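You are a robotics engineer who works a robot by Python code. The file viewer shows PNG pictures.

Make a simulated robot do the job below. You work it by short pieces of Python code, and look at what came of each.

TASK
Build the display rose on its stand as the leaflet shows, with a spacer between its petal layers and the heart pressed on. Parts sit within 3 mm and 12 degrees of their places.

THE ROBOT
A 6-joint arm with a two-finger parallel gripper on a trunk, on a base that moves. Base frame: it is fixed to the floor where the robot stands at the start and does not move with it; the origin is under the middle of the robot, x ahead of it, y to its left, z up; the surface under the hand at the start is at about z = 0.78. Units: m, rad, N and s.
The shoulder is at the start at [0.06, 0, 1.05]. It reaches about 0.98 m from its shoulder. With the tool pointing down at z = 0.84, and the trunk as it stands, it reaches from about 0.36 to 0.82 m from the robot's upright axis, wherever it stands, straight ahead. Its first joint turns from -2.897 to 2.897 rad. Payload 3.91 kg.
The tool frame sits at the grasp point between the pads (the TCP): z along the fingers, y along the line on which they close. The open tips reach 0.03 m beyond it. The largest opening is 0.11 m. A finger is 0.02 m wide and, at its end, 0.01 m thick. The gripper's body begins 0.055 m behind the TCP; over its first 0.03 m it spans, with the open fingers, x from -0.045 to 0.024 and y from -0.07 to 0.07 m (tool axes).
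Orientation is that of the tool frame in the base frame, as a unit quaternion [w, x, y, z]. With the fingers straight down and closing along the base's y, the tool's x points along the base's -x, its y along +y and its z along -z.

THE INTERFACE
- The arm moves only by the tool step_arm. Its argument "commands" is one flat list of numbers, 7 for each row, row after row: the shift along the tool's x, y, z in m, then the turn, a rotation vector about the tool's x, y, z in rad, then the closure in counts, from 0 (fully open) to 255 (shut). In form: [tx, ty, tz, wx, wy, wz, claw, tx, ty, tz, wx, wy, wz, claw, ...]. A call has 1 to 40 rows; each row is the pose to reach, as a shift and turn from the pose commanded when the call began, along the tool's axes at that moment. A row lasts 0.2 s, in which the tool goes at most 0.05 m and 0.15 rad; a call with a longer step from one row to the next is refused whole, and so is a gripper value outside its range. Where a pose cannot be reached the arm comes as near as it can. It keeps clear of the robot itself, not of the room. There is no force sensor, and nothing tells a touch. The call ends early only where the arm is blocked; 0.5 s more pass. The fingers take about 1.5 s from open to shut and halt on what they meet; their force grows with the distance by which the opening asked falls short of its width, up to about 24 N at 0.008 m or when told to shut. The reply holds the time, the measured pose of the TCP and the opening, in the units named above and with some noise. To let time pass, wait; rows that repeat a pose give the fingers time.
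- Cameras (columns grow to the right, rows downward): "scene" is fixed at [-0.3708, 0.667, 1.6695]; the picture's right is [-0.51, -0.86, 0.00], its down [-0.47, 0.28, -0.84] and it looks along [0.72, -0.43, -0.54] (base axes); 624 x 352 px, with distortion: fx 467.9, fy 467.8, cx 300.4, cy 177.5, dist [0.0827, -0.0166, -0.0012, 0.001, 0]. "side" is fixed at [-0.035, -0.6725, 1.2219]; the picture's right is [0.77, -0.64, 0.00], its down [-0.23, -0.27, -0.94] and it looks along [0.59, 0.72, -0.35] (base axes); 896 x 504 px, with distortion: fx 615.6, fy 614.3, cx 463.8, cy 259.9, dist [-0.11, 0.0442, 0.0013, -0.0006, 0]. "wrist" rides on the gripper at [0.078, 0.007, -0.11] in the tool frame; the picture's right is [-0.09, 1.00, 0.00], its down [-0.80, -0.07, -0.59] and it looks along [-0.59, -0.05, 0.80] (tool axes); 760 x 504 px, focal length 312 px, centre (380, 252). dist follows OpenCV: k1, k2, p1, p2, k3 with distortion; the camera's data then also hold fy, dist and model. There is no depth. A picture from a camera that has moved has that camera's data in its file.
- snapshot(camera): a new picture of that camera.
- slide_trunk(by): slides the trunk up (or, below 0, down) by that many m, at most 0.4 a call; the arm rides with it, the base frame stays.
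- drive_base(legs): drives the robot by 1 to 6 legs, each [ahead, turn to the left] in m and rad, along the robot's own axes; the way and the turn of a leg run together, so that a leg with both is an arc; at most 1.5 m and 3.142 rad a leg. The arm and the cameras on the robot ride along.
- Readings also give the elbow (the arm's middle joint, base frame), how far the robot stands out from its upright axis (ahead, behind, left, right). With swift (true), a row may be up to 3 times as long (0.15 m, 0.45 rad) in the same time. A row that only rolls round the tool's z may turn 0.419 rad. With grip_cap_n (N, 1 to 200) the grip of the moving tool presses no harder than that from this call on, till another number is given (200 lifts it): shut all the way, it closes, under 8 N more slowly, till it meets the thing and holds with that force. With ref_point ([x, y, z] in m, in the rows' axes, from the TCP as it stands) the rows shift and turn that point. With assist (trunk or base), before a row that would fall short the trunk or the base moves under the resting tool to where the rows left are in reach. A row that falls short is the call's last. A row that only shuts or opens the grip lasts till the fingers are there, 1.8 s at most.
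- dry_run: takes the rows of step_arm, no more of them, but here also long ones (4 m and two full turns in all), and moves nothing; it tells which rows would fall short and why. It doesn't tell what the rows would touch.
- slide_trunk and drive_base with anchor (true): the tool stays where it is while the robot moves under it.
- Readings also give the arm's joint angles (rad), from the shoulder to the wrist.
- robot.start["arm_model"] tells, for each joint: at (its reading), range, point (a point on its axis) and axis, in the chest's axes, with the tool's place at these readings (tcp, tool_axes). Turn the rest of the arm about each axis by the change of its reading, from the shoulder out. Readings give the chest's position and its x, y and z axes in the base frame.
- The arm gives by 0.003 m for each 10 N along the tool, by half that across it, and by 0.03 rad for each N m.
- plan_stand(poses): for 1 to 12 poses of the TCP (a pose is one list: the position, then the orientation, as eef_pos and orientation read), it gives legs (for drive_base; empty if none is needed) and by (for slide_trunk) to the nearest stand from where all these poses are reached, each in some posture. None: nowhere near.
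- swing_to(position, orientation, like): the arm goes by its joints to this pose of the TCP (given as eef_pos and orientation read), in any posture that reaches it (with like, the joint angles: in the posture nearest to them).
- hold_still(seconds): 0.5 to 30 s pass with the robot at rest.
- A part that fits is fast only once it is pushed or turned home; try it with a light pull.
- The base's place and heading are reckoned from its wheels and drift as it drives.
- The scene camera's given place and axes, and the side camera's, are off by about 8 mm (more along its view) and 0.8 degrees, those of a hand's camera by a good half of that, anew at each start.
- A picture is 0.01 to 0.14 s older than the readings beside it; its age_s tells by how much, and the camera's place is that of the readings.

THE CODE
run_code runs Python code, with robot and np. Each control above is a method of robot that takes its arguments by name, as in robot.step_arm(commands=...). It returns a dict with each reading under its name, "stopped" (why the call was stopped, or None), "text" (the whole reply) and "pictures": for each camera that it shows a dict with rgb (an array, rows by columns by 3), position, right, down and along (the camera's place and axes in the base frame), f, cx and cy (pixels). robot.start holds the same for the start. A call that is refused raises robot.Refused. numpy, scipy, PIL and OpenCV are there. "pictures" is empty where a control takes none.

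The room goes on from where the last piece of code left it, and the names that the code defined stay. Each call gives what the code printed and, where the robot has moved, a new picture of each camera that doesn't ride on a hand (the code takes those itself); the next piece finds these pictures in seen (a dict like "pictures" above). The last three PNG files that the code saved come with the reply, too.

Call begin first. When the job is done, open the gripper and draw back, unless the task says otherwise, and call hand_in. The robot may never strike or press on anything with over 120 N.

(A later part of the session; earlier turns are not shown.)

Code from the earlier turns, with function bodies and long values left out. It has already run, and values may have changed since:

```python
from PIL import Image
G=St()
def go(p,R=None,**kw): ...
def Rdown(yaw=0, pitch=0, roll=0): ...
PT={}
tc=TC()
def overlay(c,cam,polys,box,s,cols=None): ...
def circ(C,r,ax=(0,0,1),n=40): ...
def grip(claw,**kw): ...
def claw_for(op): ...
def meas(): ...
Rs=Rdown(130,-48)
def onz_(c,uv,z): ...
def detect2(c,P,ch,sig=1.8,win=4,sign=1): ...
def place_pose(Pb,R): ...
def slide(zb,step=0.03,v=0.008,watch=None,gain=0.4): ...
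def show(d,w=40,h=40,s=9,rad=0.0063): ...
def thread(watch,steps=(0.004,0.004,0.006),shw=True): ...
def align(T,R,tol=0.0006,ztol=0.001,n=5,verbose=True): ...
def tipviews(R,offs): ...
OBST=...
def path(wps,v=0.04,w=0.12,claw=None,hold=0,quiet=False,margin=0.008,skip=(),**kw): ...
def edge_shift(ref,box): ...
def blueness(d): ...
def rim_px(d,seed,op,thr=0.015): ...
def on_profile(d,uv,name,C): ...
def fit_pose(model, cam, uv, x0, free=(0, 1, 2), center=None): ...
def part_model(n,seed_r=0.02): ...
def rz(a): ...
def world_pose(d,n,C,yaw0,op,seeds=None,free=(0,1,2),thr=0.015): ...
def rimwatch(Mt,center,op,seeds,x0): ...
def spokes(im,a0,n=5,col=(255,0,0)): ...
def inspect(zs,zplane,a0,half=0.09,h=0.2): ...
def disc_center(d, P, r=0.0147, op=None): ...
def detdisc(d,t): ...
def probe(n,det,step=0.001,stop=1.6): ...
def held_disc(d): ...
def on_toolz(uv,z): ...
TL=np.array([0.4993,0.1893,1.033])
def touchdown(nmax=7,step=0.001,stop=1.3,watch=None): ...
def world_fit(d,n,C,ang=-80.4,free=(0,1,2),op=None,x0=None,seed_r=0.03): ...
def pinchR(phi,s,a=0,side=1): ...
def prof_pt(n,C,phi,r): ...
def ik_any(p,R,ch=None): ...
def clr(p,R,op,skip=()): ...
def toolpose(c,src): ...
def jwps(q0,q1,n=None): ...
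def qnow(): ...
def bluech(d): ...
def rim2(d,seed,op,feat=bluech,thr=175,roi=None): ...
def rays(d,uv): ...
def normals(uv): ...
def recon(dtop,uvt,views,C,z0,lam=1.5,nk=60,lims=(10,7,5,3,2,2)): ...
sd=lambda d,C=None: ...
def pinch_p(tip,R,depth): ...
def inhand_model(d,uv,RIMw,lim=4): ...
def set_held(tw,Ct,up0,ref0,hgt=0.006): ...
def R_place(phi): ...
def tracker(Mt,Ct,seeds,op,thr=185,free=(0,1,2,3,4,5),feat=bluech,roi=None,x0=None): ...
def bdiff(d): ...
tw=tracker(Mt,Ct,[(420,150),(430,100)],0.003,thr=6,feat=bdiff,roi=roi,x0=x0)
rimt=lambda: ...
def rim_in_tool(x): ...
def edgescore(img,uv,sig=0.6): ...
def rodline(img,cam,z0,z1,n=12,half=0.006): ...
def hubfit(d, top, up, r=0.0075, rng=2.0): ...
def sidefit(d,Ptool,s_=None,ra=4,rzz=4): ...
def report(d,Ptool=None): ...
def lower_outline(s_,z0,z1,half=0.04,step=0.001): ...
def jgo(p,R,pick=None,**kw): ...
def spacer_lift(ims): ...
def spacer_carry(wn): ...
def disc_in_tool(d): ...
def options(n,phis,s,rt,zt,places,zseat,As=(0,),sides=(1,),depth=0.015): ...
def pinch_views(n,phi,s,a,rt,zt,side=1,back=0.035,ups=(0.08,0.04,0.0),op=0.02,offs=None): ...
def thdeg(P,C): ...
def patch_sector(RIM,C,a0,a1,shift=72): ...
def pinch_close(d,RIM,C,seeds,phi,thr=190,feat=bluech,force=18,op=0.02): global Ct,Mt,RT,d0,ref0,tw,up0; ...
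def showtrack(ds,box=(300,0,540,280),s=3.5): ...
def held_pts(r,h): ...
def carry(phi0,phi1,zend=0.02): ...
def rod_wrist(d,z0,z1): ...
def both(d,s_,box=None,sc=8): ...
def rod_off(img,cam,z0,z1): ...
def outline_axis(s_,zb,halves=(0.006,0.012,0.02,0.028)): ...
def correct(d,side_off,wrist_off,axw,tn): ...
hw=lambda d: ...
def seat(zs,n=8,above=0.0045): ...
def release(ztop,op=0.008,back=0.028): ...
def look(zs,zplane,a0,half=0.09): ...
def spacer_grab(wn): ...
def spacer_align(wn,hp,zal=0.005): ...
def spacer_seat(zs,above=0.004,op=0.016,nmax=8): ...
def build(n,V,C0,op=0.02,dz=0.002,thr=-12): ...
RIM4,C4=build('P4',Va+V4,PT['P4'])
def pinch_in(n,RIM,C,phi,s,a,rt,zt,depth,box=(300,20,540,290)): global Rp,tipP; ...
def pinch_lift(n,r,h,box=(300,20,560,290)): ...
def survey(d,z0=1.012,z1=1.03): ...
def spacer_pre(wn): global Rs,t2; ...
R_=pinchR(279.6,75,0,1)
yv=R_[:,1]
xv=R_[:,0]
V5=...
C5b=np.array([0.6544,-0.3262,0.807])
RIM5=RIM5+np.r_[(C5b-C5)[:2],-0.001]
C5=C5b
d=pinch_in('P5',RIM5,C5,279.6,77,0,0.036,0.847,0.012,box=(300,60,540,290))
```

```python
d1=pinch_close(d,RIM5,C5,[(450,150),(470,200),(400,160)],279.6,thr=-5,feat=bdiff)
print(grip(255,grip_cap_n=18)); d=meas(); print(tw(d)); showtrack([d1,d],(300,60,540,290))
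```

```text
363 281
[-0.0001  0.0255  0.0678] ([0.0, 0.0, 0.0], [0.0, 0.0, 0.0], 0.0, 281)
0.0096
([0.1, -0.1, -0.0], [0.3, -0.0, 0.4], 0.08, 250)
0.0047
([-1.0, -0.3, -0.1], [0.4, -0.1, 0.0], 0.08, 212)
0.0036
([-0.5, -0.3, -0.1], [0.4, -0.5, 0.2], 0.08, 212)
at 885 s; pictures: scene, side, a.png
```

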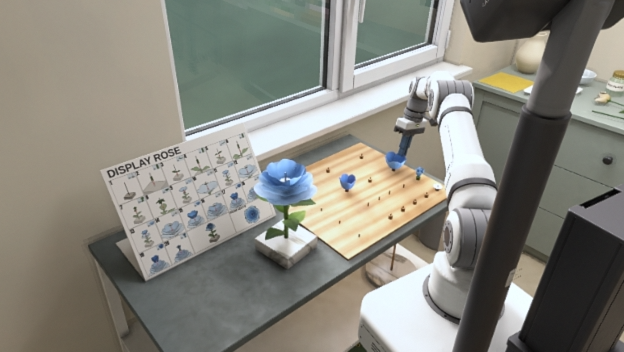

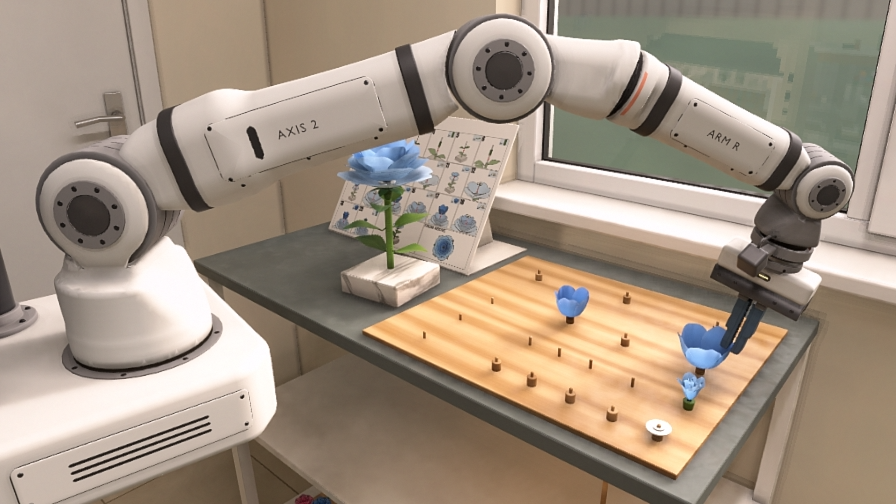

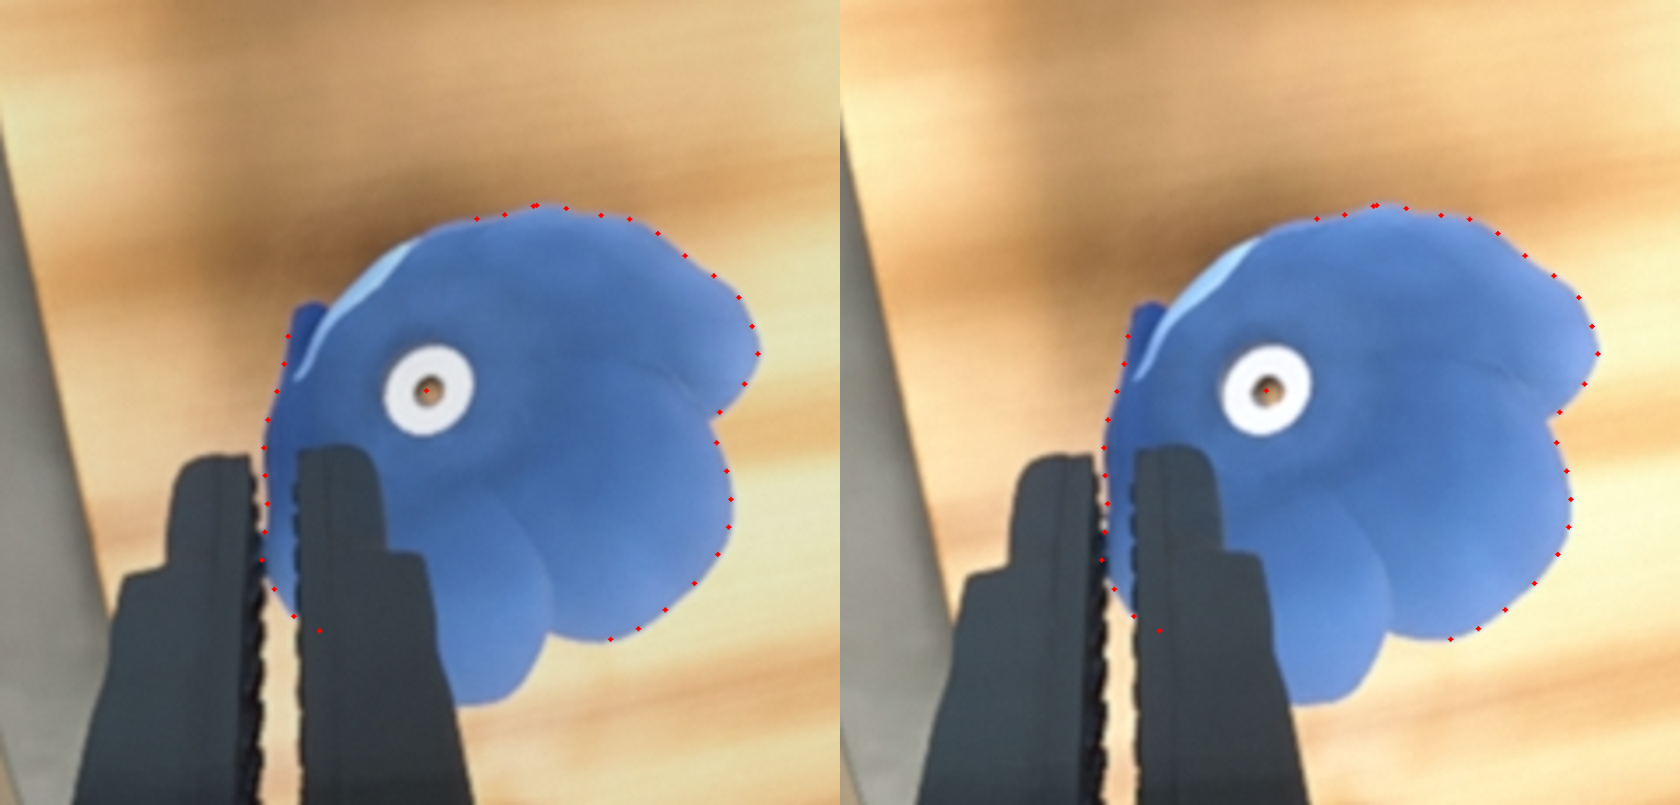

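```python
d=pinch_lift('P5',0.038,0.042,box=(300,60,540,290))
```

```text
0.0036 ([0.7, -0.3, -0.1], [0.4, -1.3, 0.9], 0.06, 212)
0.0036 ([0.6, -0.5, -0.1], [0.2, -1.2, 0.8], 0.09, 212)
0.0036 ([2.3, -0.5, -0.1], [0.2, -2.4, 1.6], 0.11, 212)
0.0036 ([2.5, -0.4, -0.2], [0.2, -2.6, 1.4], 0.14, 212)
([2.6, -0.4, -0.2], [0.3, -2.7, 1.3], 0.15, 212)
([2.7, -0.4, -0.2], [0.3, -2.7, 1.3], 0.15, 212)
[87.7477 -0.2     0.2     0.0075]
at 892 s; pictures: scene, side, a.png
```

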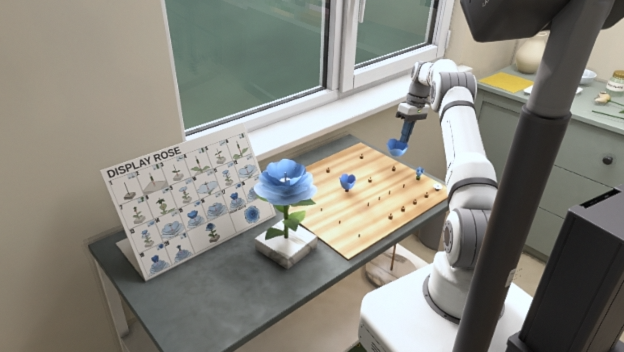

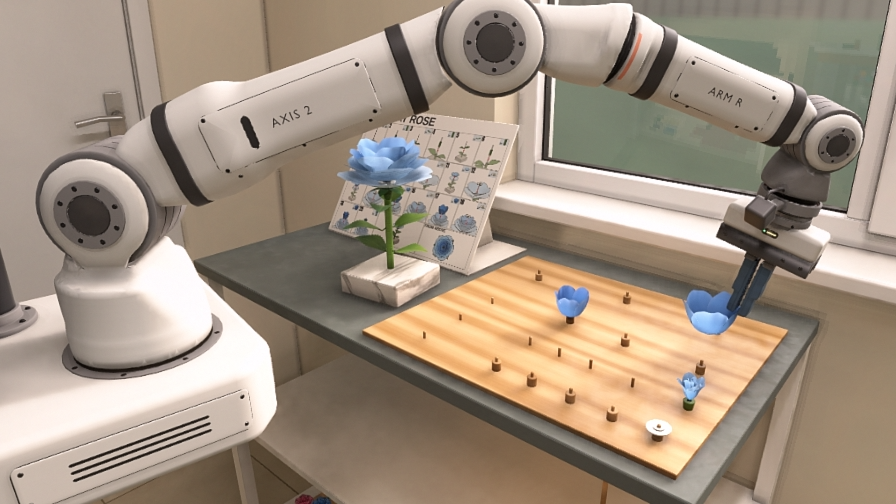

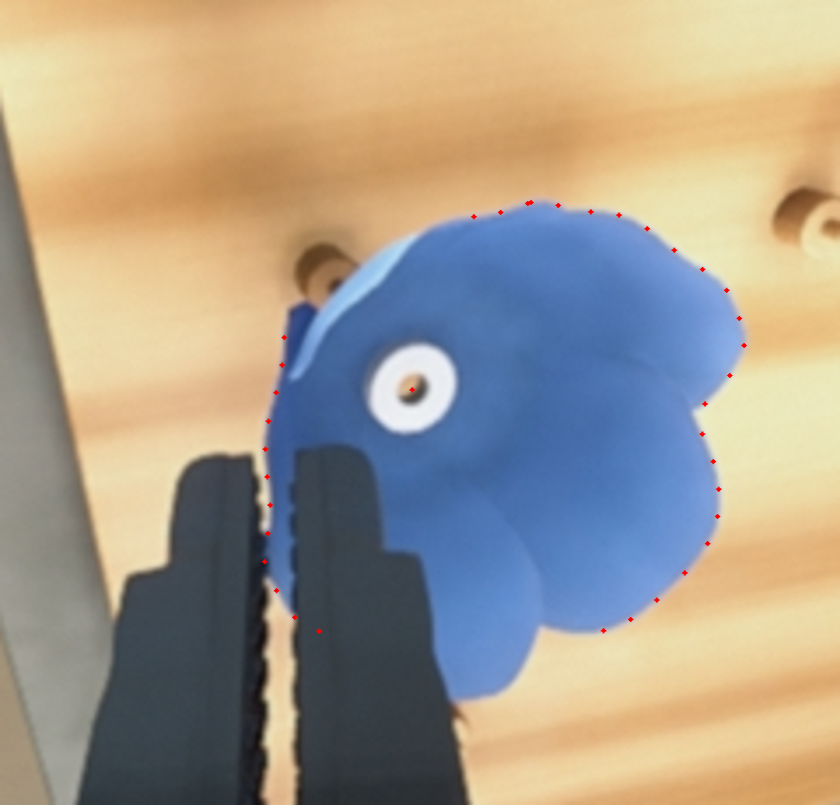

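```python
R5=carry(279.6,360.2,zend=0.036)
off=R5[:,1]*0.022-R5[:,0]*0.018; off[2]=0.036
ds,im=tipviews(R5,[off]); Image.fromarray(im).save('b.png')
print(rod_off(ds[0],ds[0],1.012,1.028))
go(place_pose(TL+[0,0,0.03],R5),R5,v=0.012,quiet=True)
d=align(TL+[0,0,0.026],R5,n=2)
s_,tn,axw=survey(d); both(d,s_)
```

```text
None [-0.34  0.44  0.    1.44  0.09  1.53 -1.24] [(0.025, 'rose'), (0.035, 'rod'), (0.0607, 'H')]
at [0.5402 0.1898 1.1362] err mm [2.1 1.5 1. ] rot [-0.005  0.011 -0.001] open 0.0036 t 899.1
(np.float64(-0.03790644289158251), array([0.7517, 0.6595, 0.    ]), np.float64(5.875567938044304))
  off [-2.8 -2.3 -4.7] [ 1. -9.  3.]
  off [1.6 0.8 0.1] [-0. -3. -2.]
  off [-1.4 -0.5  0.6] [ 0. -3. -2.]
wrist: rod -0.02 (w 6.7) hub 1.32 [0.74 0.67 0.  ] [89.343  -0.1    -0.      0.0075]
side: outline ([np.float64(-0.5), np.float64(-0.6), np.float64(-0.8), np.float64(-0.5)], 1.0553) rim (np.float64(-0.8), np.float64(-4.0)) bot [ 1.4  0.5 25.4] along rad 0.96
at 902 s; pictures: scene, side, b.png, a.png
```

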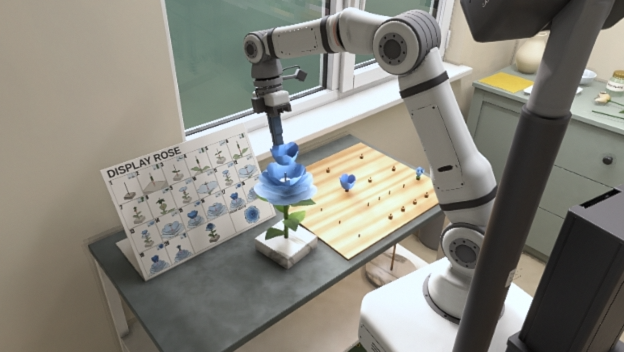

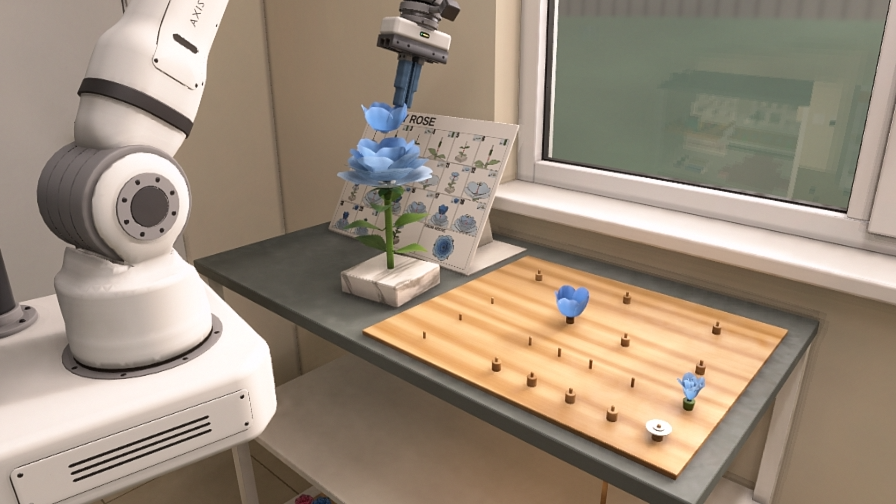

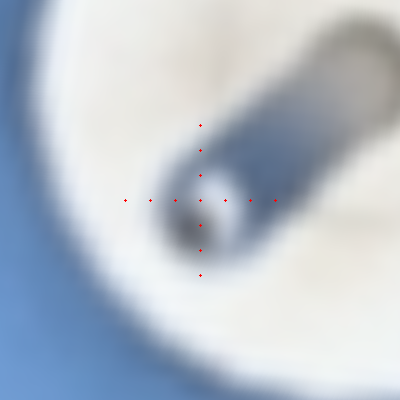

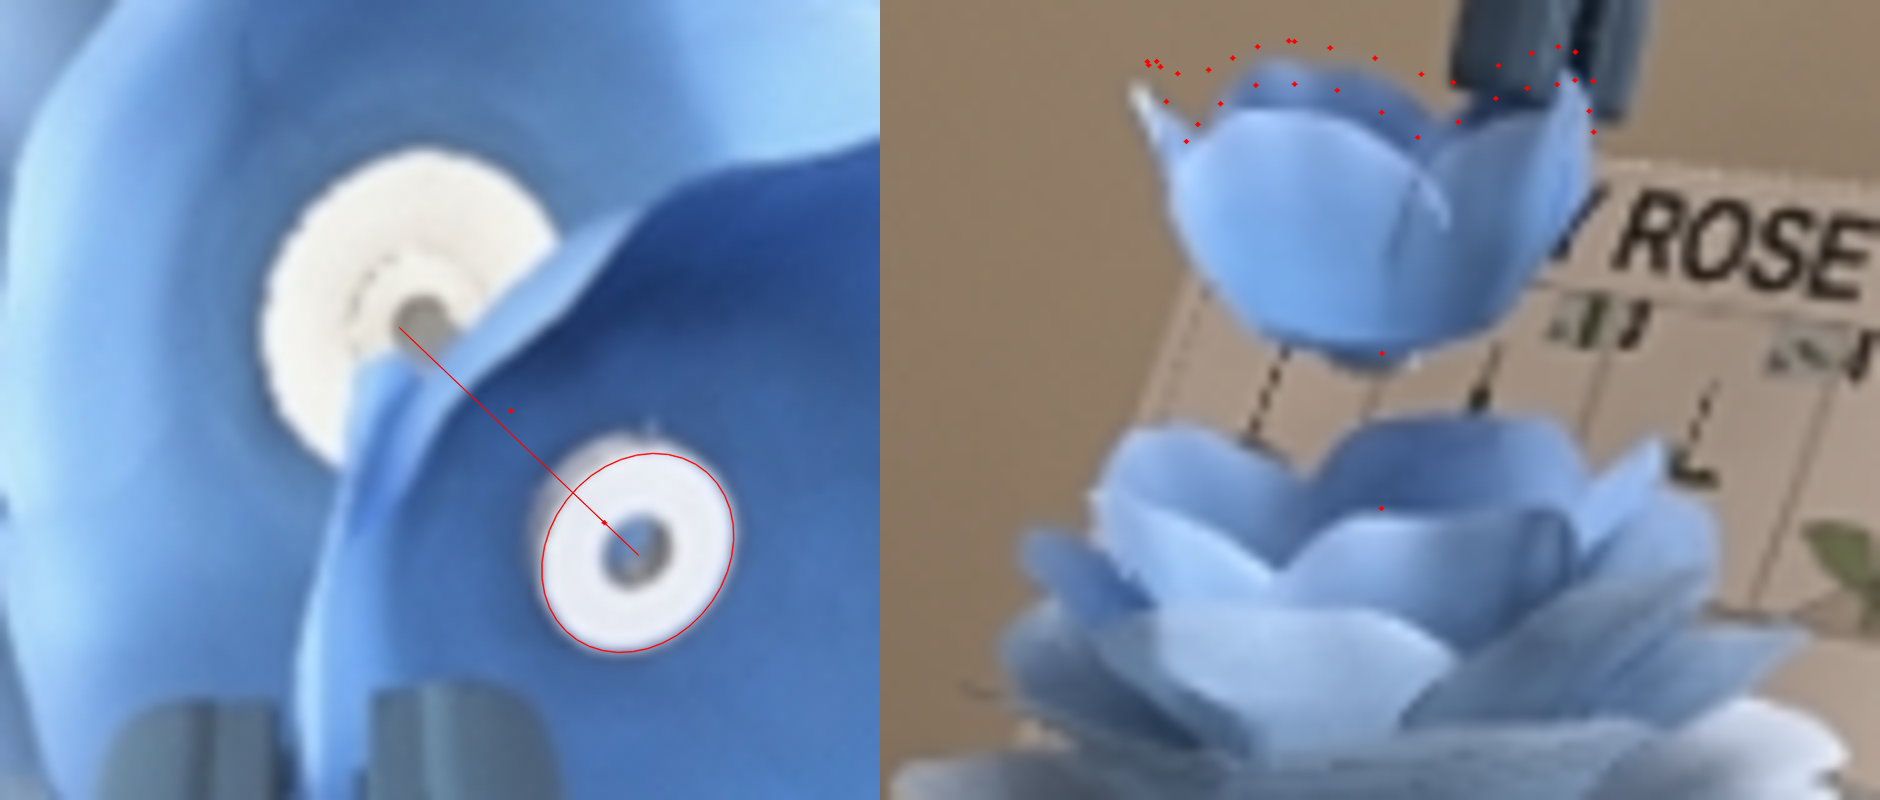

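```python
correct(d,0.35,1.35,axw,tn)
G.skip={'rod','rose'}
go(G.p-[0,0,0.016],v=0.008,quiet=True)
d=align(TL+[0,0,0.002],R5,n=7,tol=0.0007)
d=thread(hw,steps=(0.003,0.003,0.003,0.003))
```

```text
hub-rod [0.9878 0.9204]
top [-0.0003  0.023   0.0703] botz 1.0572922465257657
  off [ 0.3 -1.  -6.5] [ 1. -3. -1.]
  off [-0.7  0.5  0.1] [ 1. -4. -1.]
  off [0.7 0.  0.4] [ 0. -4. -1.]
  off [-0.8 -1.2 -0.4] [ 0. -4. -2.]
  off [-0.2  0.7  0.2] [ 1. -4. -2.]
  off [-0.2  0.9 -0.9] [ 0. -4. -2.]
  off [-0.3 -0.5  0. ] [ 0. -4. -2.]
[-0.1, 0.0]
[ 0.6  0.9 -1.5] [0.0, 0.0] 0.0036
[-0.   0.3 -3.6] [-0.2, 0.0] 0.0036
[-0.3  0.  -5.6] [-0.2, 0.0] 0.0036
[-0.4 -0.4 -9.3] [-0.2, 0.2] 0.0036
at 910 s; pictures: scene, side, a.png
```

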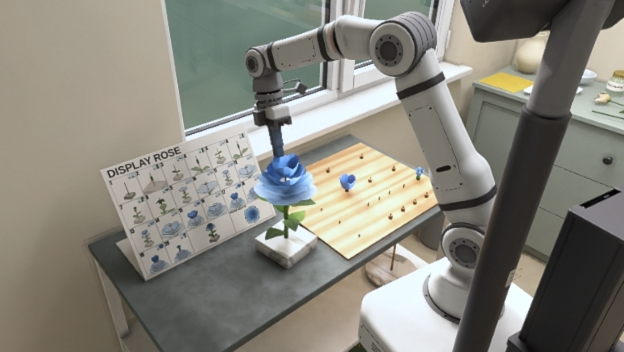

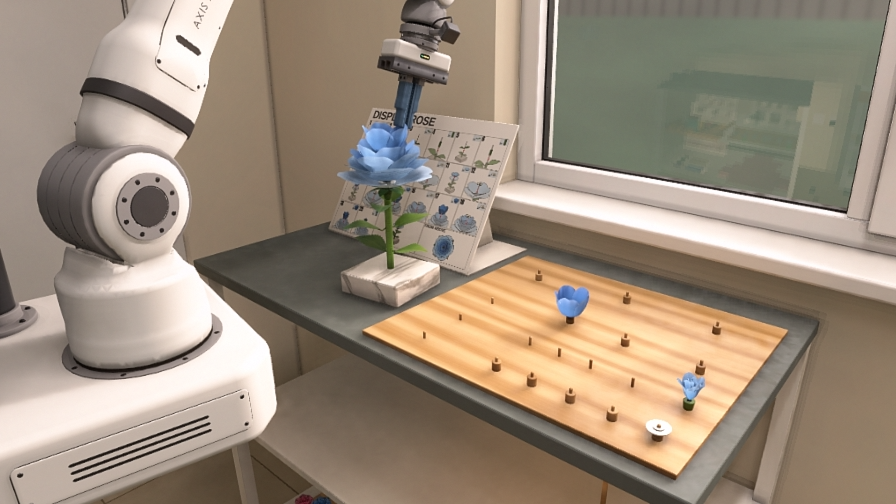

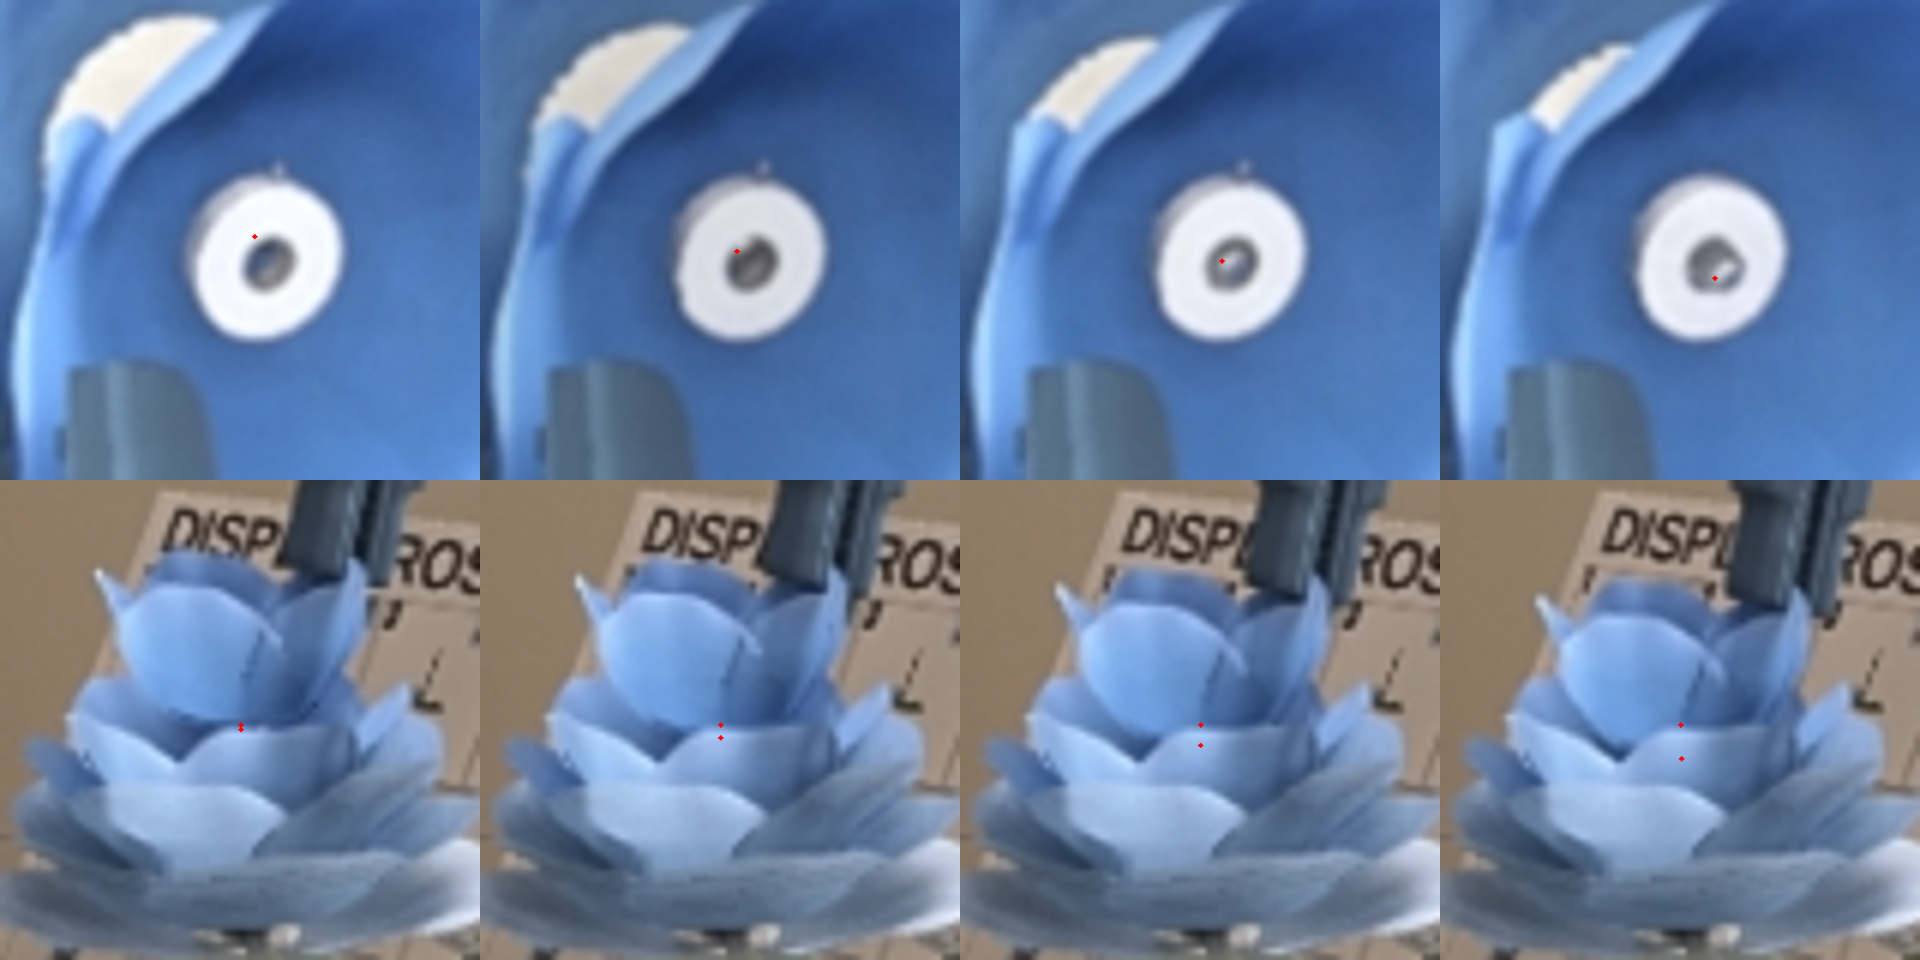

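```python
def finger_gap(Pw,p,R,op):
    T=(Pw-p)@R; out=[]
    for s in(-1,1):
        lo=np.array([-0.01,0.00055+(op/2 if s>0 else -op/2-0.0105),-0.03]); hi=np.array([0.01,0.00055+(op/2+0.0105 if s>0 else -op/2),0.033])
        dv=np.maximum(lo-T,T-hi); out.append(np.where(dv.max(1)<0,dv.max(1),np.linalg.norm(np.maximum(dv,0),axis=1)).min()*1000)
    return np.round(out,1)
def on_rose(RIM,C,turn,ztop): return (RIM-C)@rz(turn).T+np.r_[TL[:2],ztop]
W4=on_rose(RIM4,C4,324.2-207.6,1.0022)
for z in(1.009,1.007,1.0052):
    p=place_pose(np.r_[TL[:2],z],R5); print(z,finger_gap(W4,p,R5,0.0036),finger_gap(W4,p,R5,0.0075))
d=slide(1.0052+0.005,step=0.009,v=0.004,watch=hw,gain=0.15)
Image.fromarray(overlay(d,d,list(W4[::6]),(260,60,520,300),4)).save('a.png')
```

```text
1.009 [ 2. 15.] [ 1.  16.8]
1.007 [ 1.3 14.5] [-0.2 16.3]
1.0052 [ 0.8 14.1] [-1.  15.9]
z 1.0134 off [-0.1 -0. ] cmd [-2.  -1.6] 0.0036 [-0.3, 0.4]
z 1.0114 off [-0.   0.3] cmd [-2.  -1.6] 0.0036 [-0.3, -0.2]
z 1.0095 off [0.2 0.5] cmd [-2.  -1.6] 0.0036 [-0.3, -0.2]
at 912 s; pictures: scene, side, a.png
```

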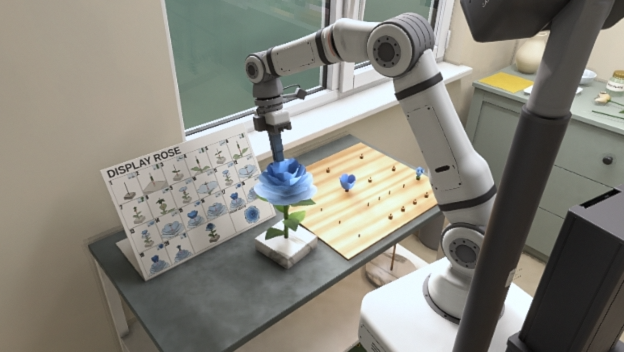

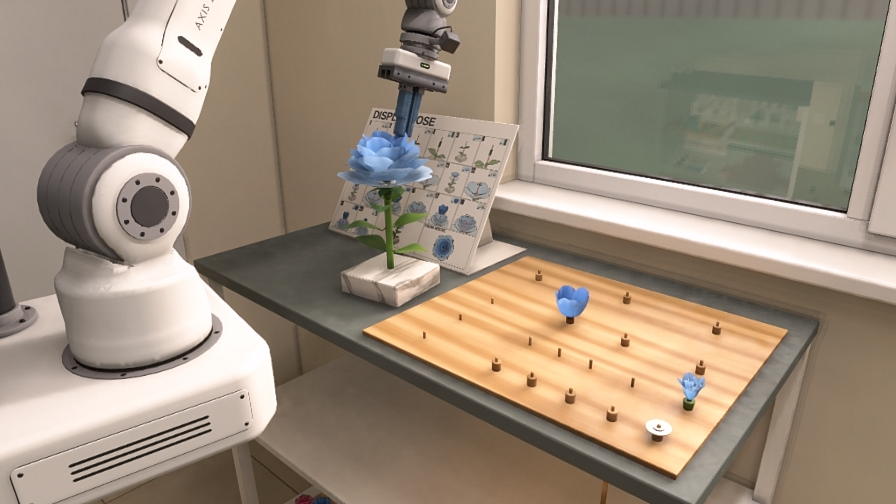

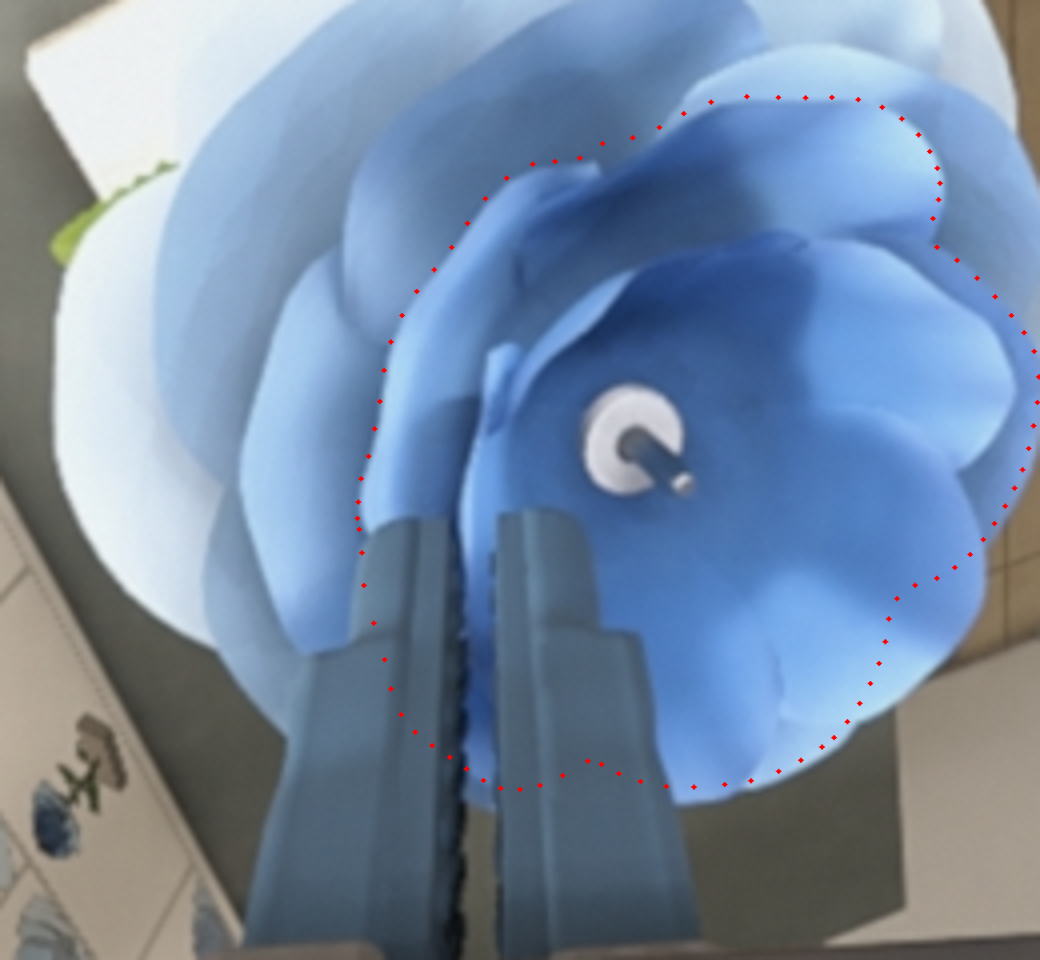

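```python
print(grip(claw_for(0.0078))); robot.hold_still(seconds=1.0); da=meas()
go(G.p-G.R[:,2]*0.022,v=0.003,hold=1,quiet=True); db=meas()
go(G.p+[-0.005,-0.005,0.03],v=0.012,hold=1,quiet=True); dc=meas()
OBST['rose']=(OBST['rose'][0],0.084,0.96,1.054); G.skip=set()
Image.fromarray(np.hstack([overlay(x,x,[circ(np.r_[TL[:2],1.012],0.0075)],(300,60,520,280),3) for x in(da,db,dc)])).save('b.png')
d=look([1.0052,1.033],1.044,36,half=0.075)
```

```text
0.0076
at 922 s; pictures: scene, side, b.png, a.png
```

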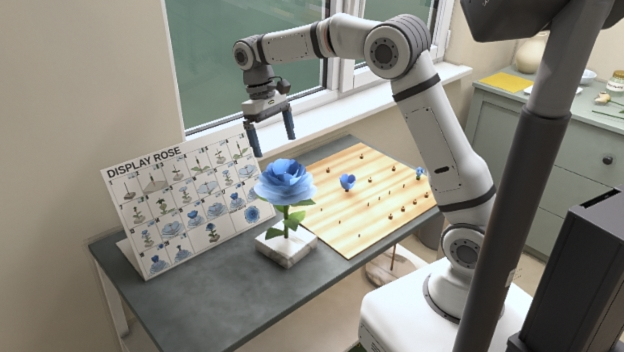

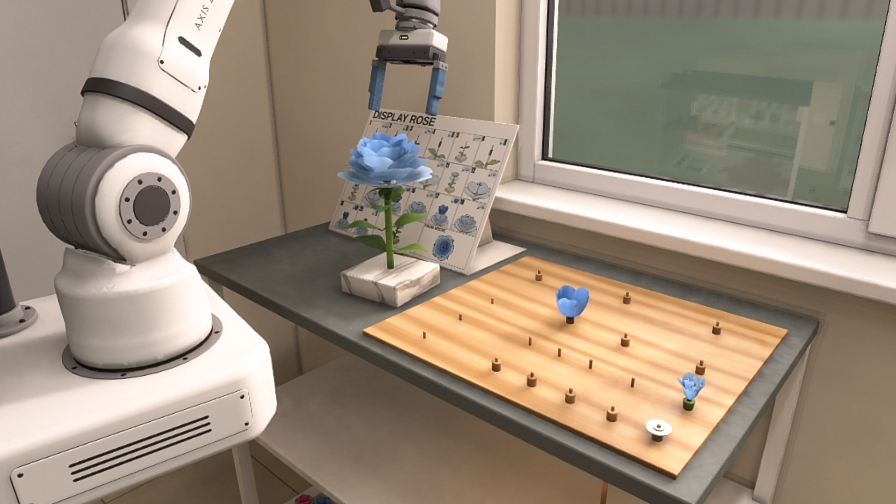

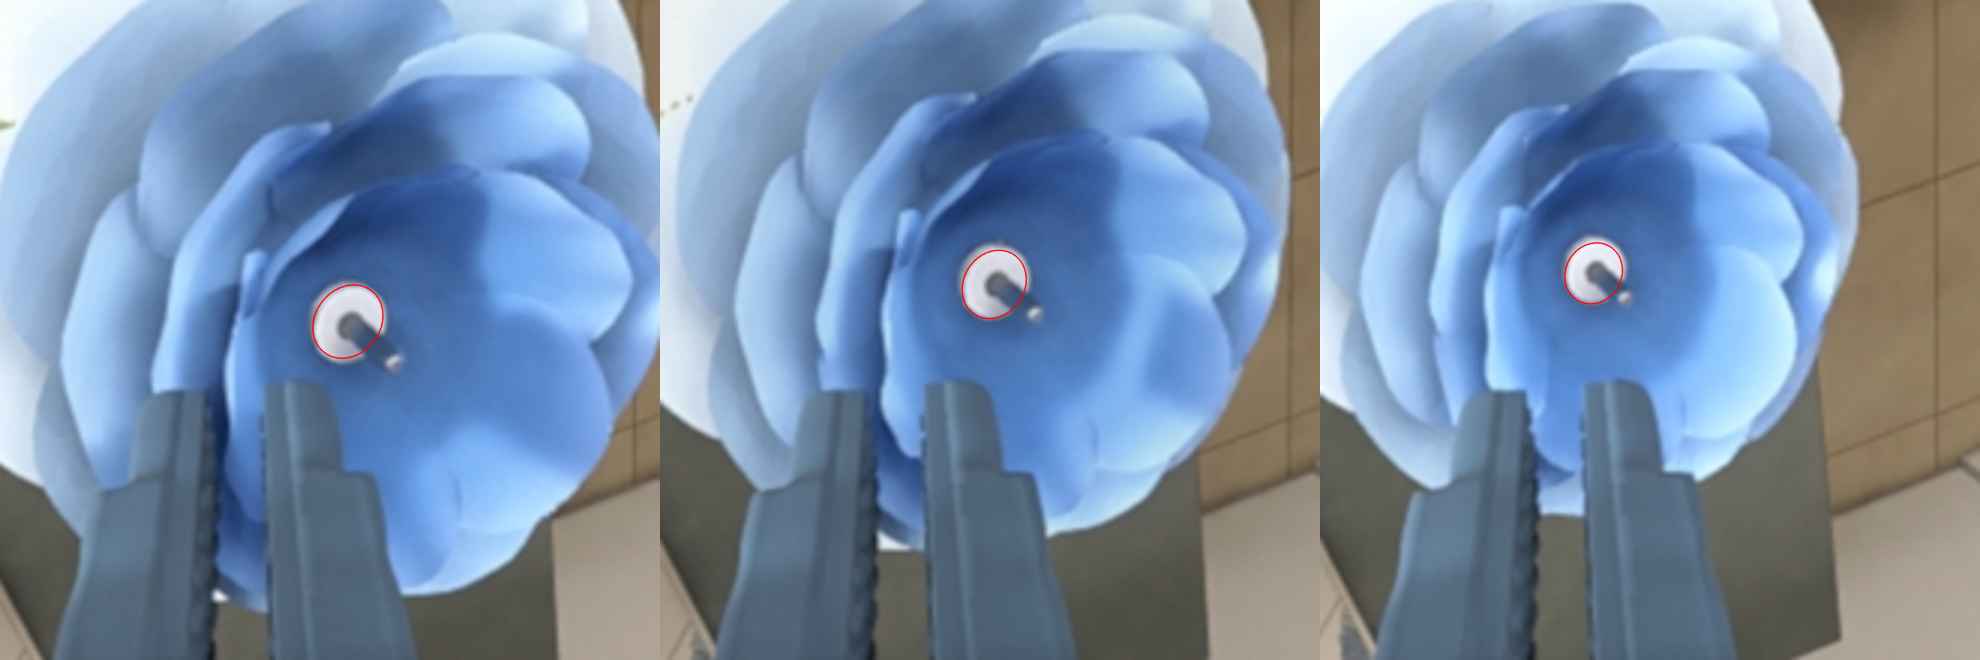

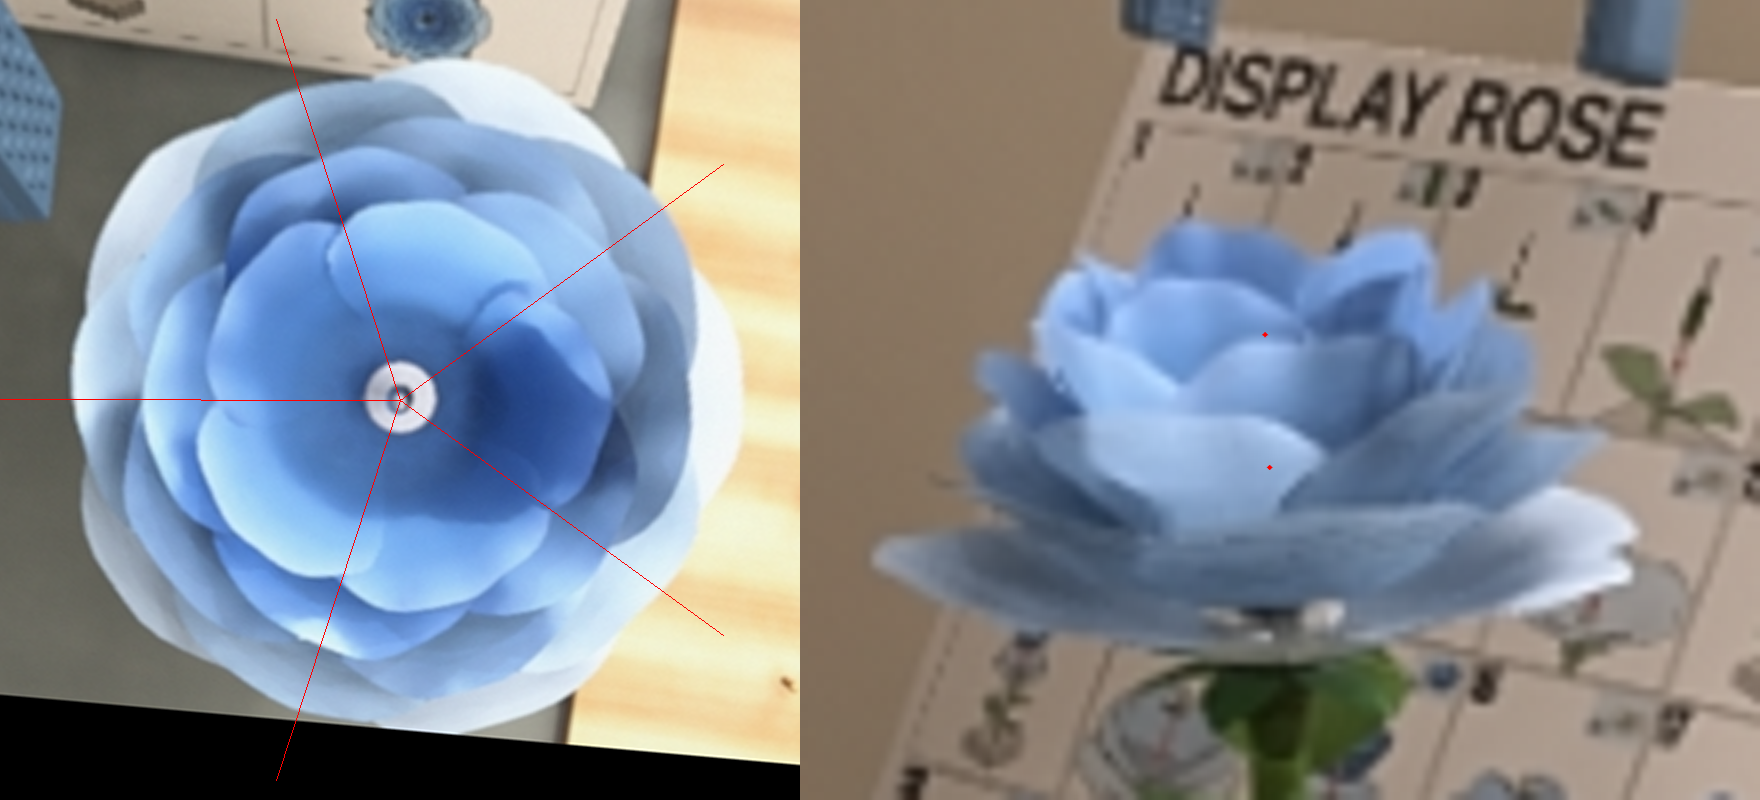

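```python
d=spacer_pre('w5'); d=spacer_grab('w5')
```

```text
[ 0.49   -0.3718  0.8033]
  grasp err tool [-0.3  1.3  4.9] world [ 0.3  1.2 -4.9]
  grasp err tool [0.4 0.2 1. ] world [-0.4  0.2 -1. ]
cmd 0.8065 meas 0.8067 diff 0.1 part in tool [ 0.7  1.1 33.4]
cmd 0.8055 meas 0.8058 diff 0.2 part in tool [ 0.6  0.9 32.5]
cmd 0.8045 meas 0.8055 diff 0.9 part in tool [ 0.3  1.7 32.2]
cmd 0.8035 meas 0.8042 diff 0.7 part in tool [-0.6  1.4 30.9]
cmd 0.8025 meas 0.8025 diff -0.0 part in tool [ 0.   1.4 29.2]
cmd 0.8015 meas 0.8026 diff 1.0 part in tool [ 0.   1.4 29.3]
cmd 0.8005 meas 0.8026 diff 2.1 part in tool [-0.   1.4 29.3]
opening 0.0119 0.0119
0.8048 0.0118 [379.8972 208.1906] (array([-0.0006,  0.0006,  0.03  ]), np.float64(0.014815460823606089), 13)
0.8077 0.0118 [380.0453 208.7681] (array([-0.0005,  0.0006,  0.03  ]), np.float64(0.014798437174373298), 13)
0.8101 0.0118 [380.3202 208.1556] (array([-0.0004,  0.001 ,  0.03  ]), np.float64(0.014728070382110296), 14)
at 937 s; pictures: scene, side, a.png
```

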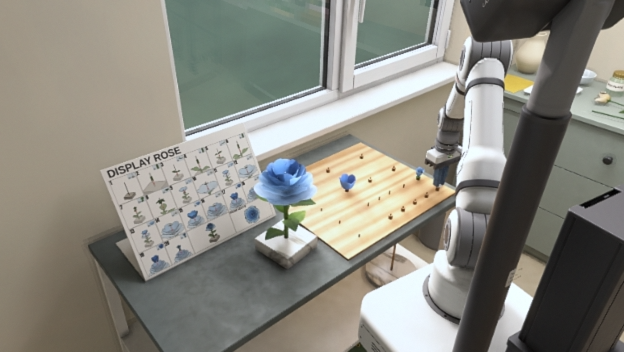

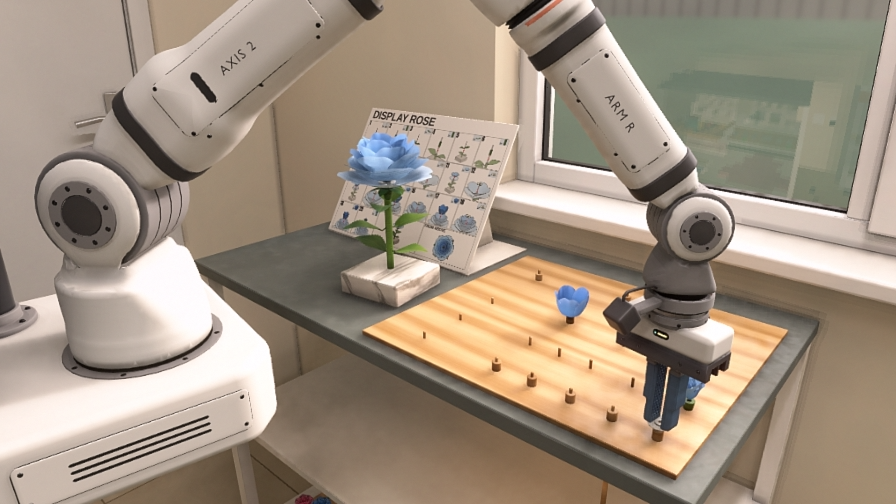

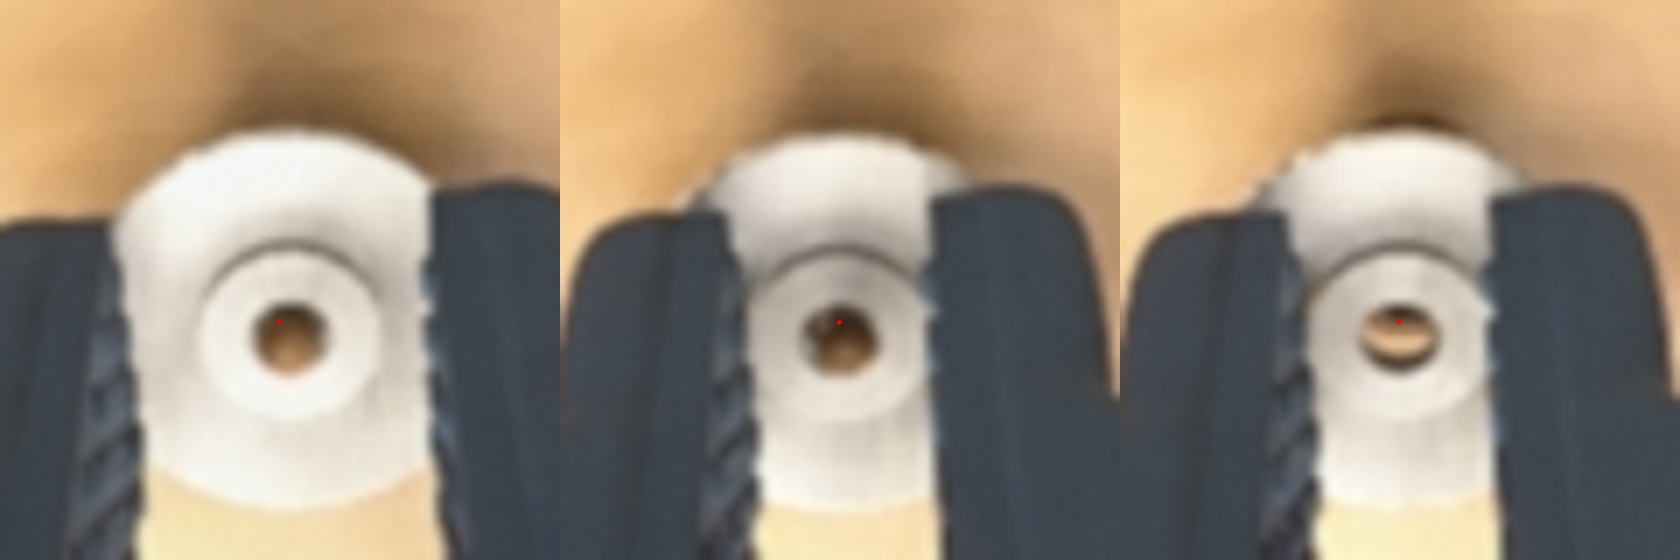

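```python
def spacer_align(wn,hp,zal=0.005):
    d=spacer_carry(wn)
    G.top=on_toolz(hp,0.0308); G.bot=G.top-G.up*0.0032; G.skip={'rod','rose'}
    ds,im=tipviews(Rs,[np.array([0.008,0,0.031])])
    d=align(TL+[0,0,0.027],Rs,n=1)
    go(G.p-[0,0,0.016],v=0.008,quiet=True)
    d=align(TL+[0,0,zal],Rs,n=4,tol=0.0006)
    a=np.hstack([overlay(d,tc,[circ(G.top,0.0028),circ(G.top,0.00625),circ(G.top+[0,0,0.0021],0.0146)],(340,165,420,245),9),show(d)[:,720:]])
    Image.fromarray(np.hstack([a,np.vstack([im,np.zeros((320,400,3),np.uint8)])])).save('a.png'); return d
d=spacer_align('w5',(380.0,208.3))
```

```text
0.0118
[379.7108 210.9906] 0.0118
[-0.0028  0.0002  0.0308]
0.0118 [380.0636 212.0377]
  off [-9.1 -0.8 -4.6] [ 2. -5.  1.]
  off [0.8 0.2 1.2] [ 3. -6.  2.]
  off [-0.9  0.5 -5.2] [ 2. -5.  2.]
  off [ 0.2 -0.3  0.1] [ 2. -6.  1.]
at 949 s; pictures: scene, side, a.png
```

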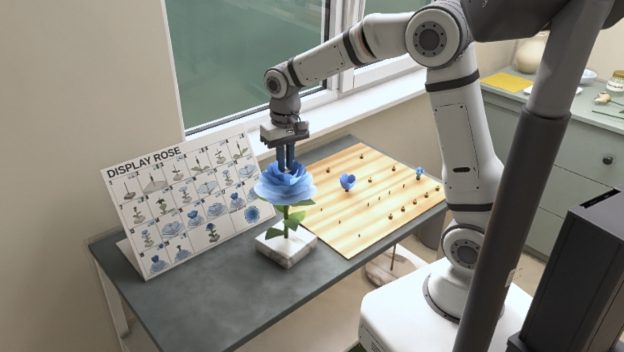

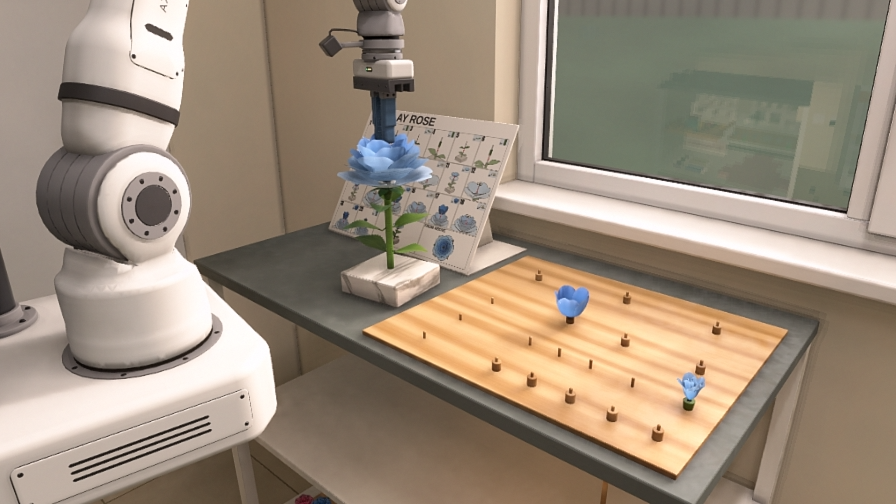

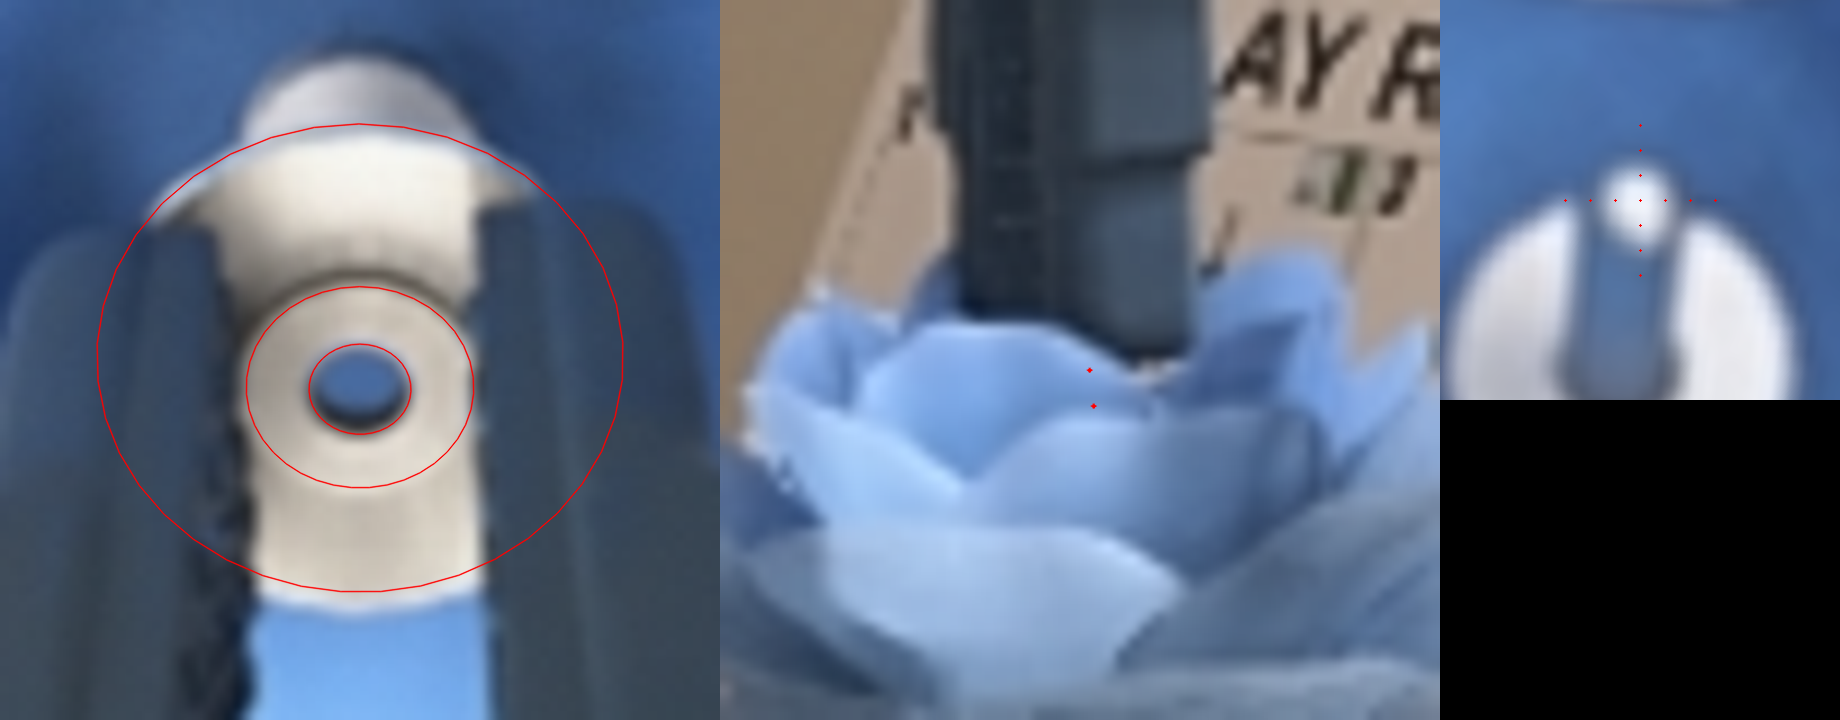

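```python
sw=edge_shift(d,(362,192,398,224))
d=thread(sw,steps=(0.004,0.003,0.003,0.004))
```

```text
(0.0, 0.0, 1.0)
[0.3 0.4 0.5] (0.1, 0.2, 0.94) 0.0118
[ 0.9  0.5 -0.8] (0.1, 0.3, 0.91) 0.0118
[ 0.3  1.1 -4.1] (0.3, 0.6, 0.83) 0.0118
[ 0.3  0.7 -7.7] (0.5, -0.5, 0.77) 0.0118
at 952 s; pictures: scene, side, a.png
```

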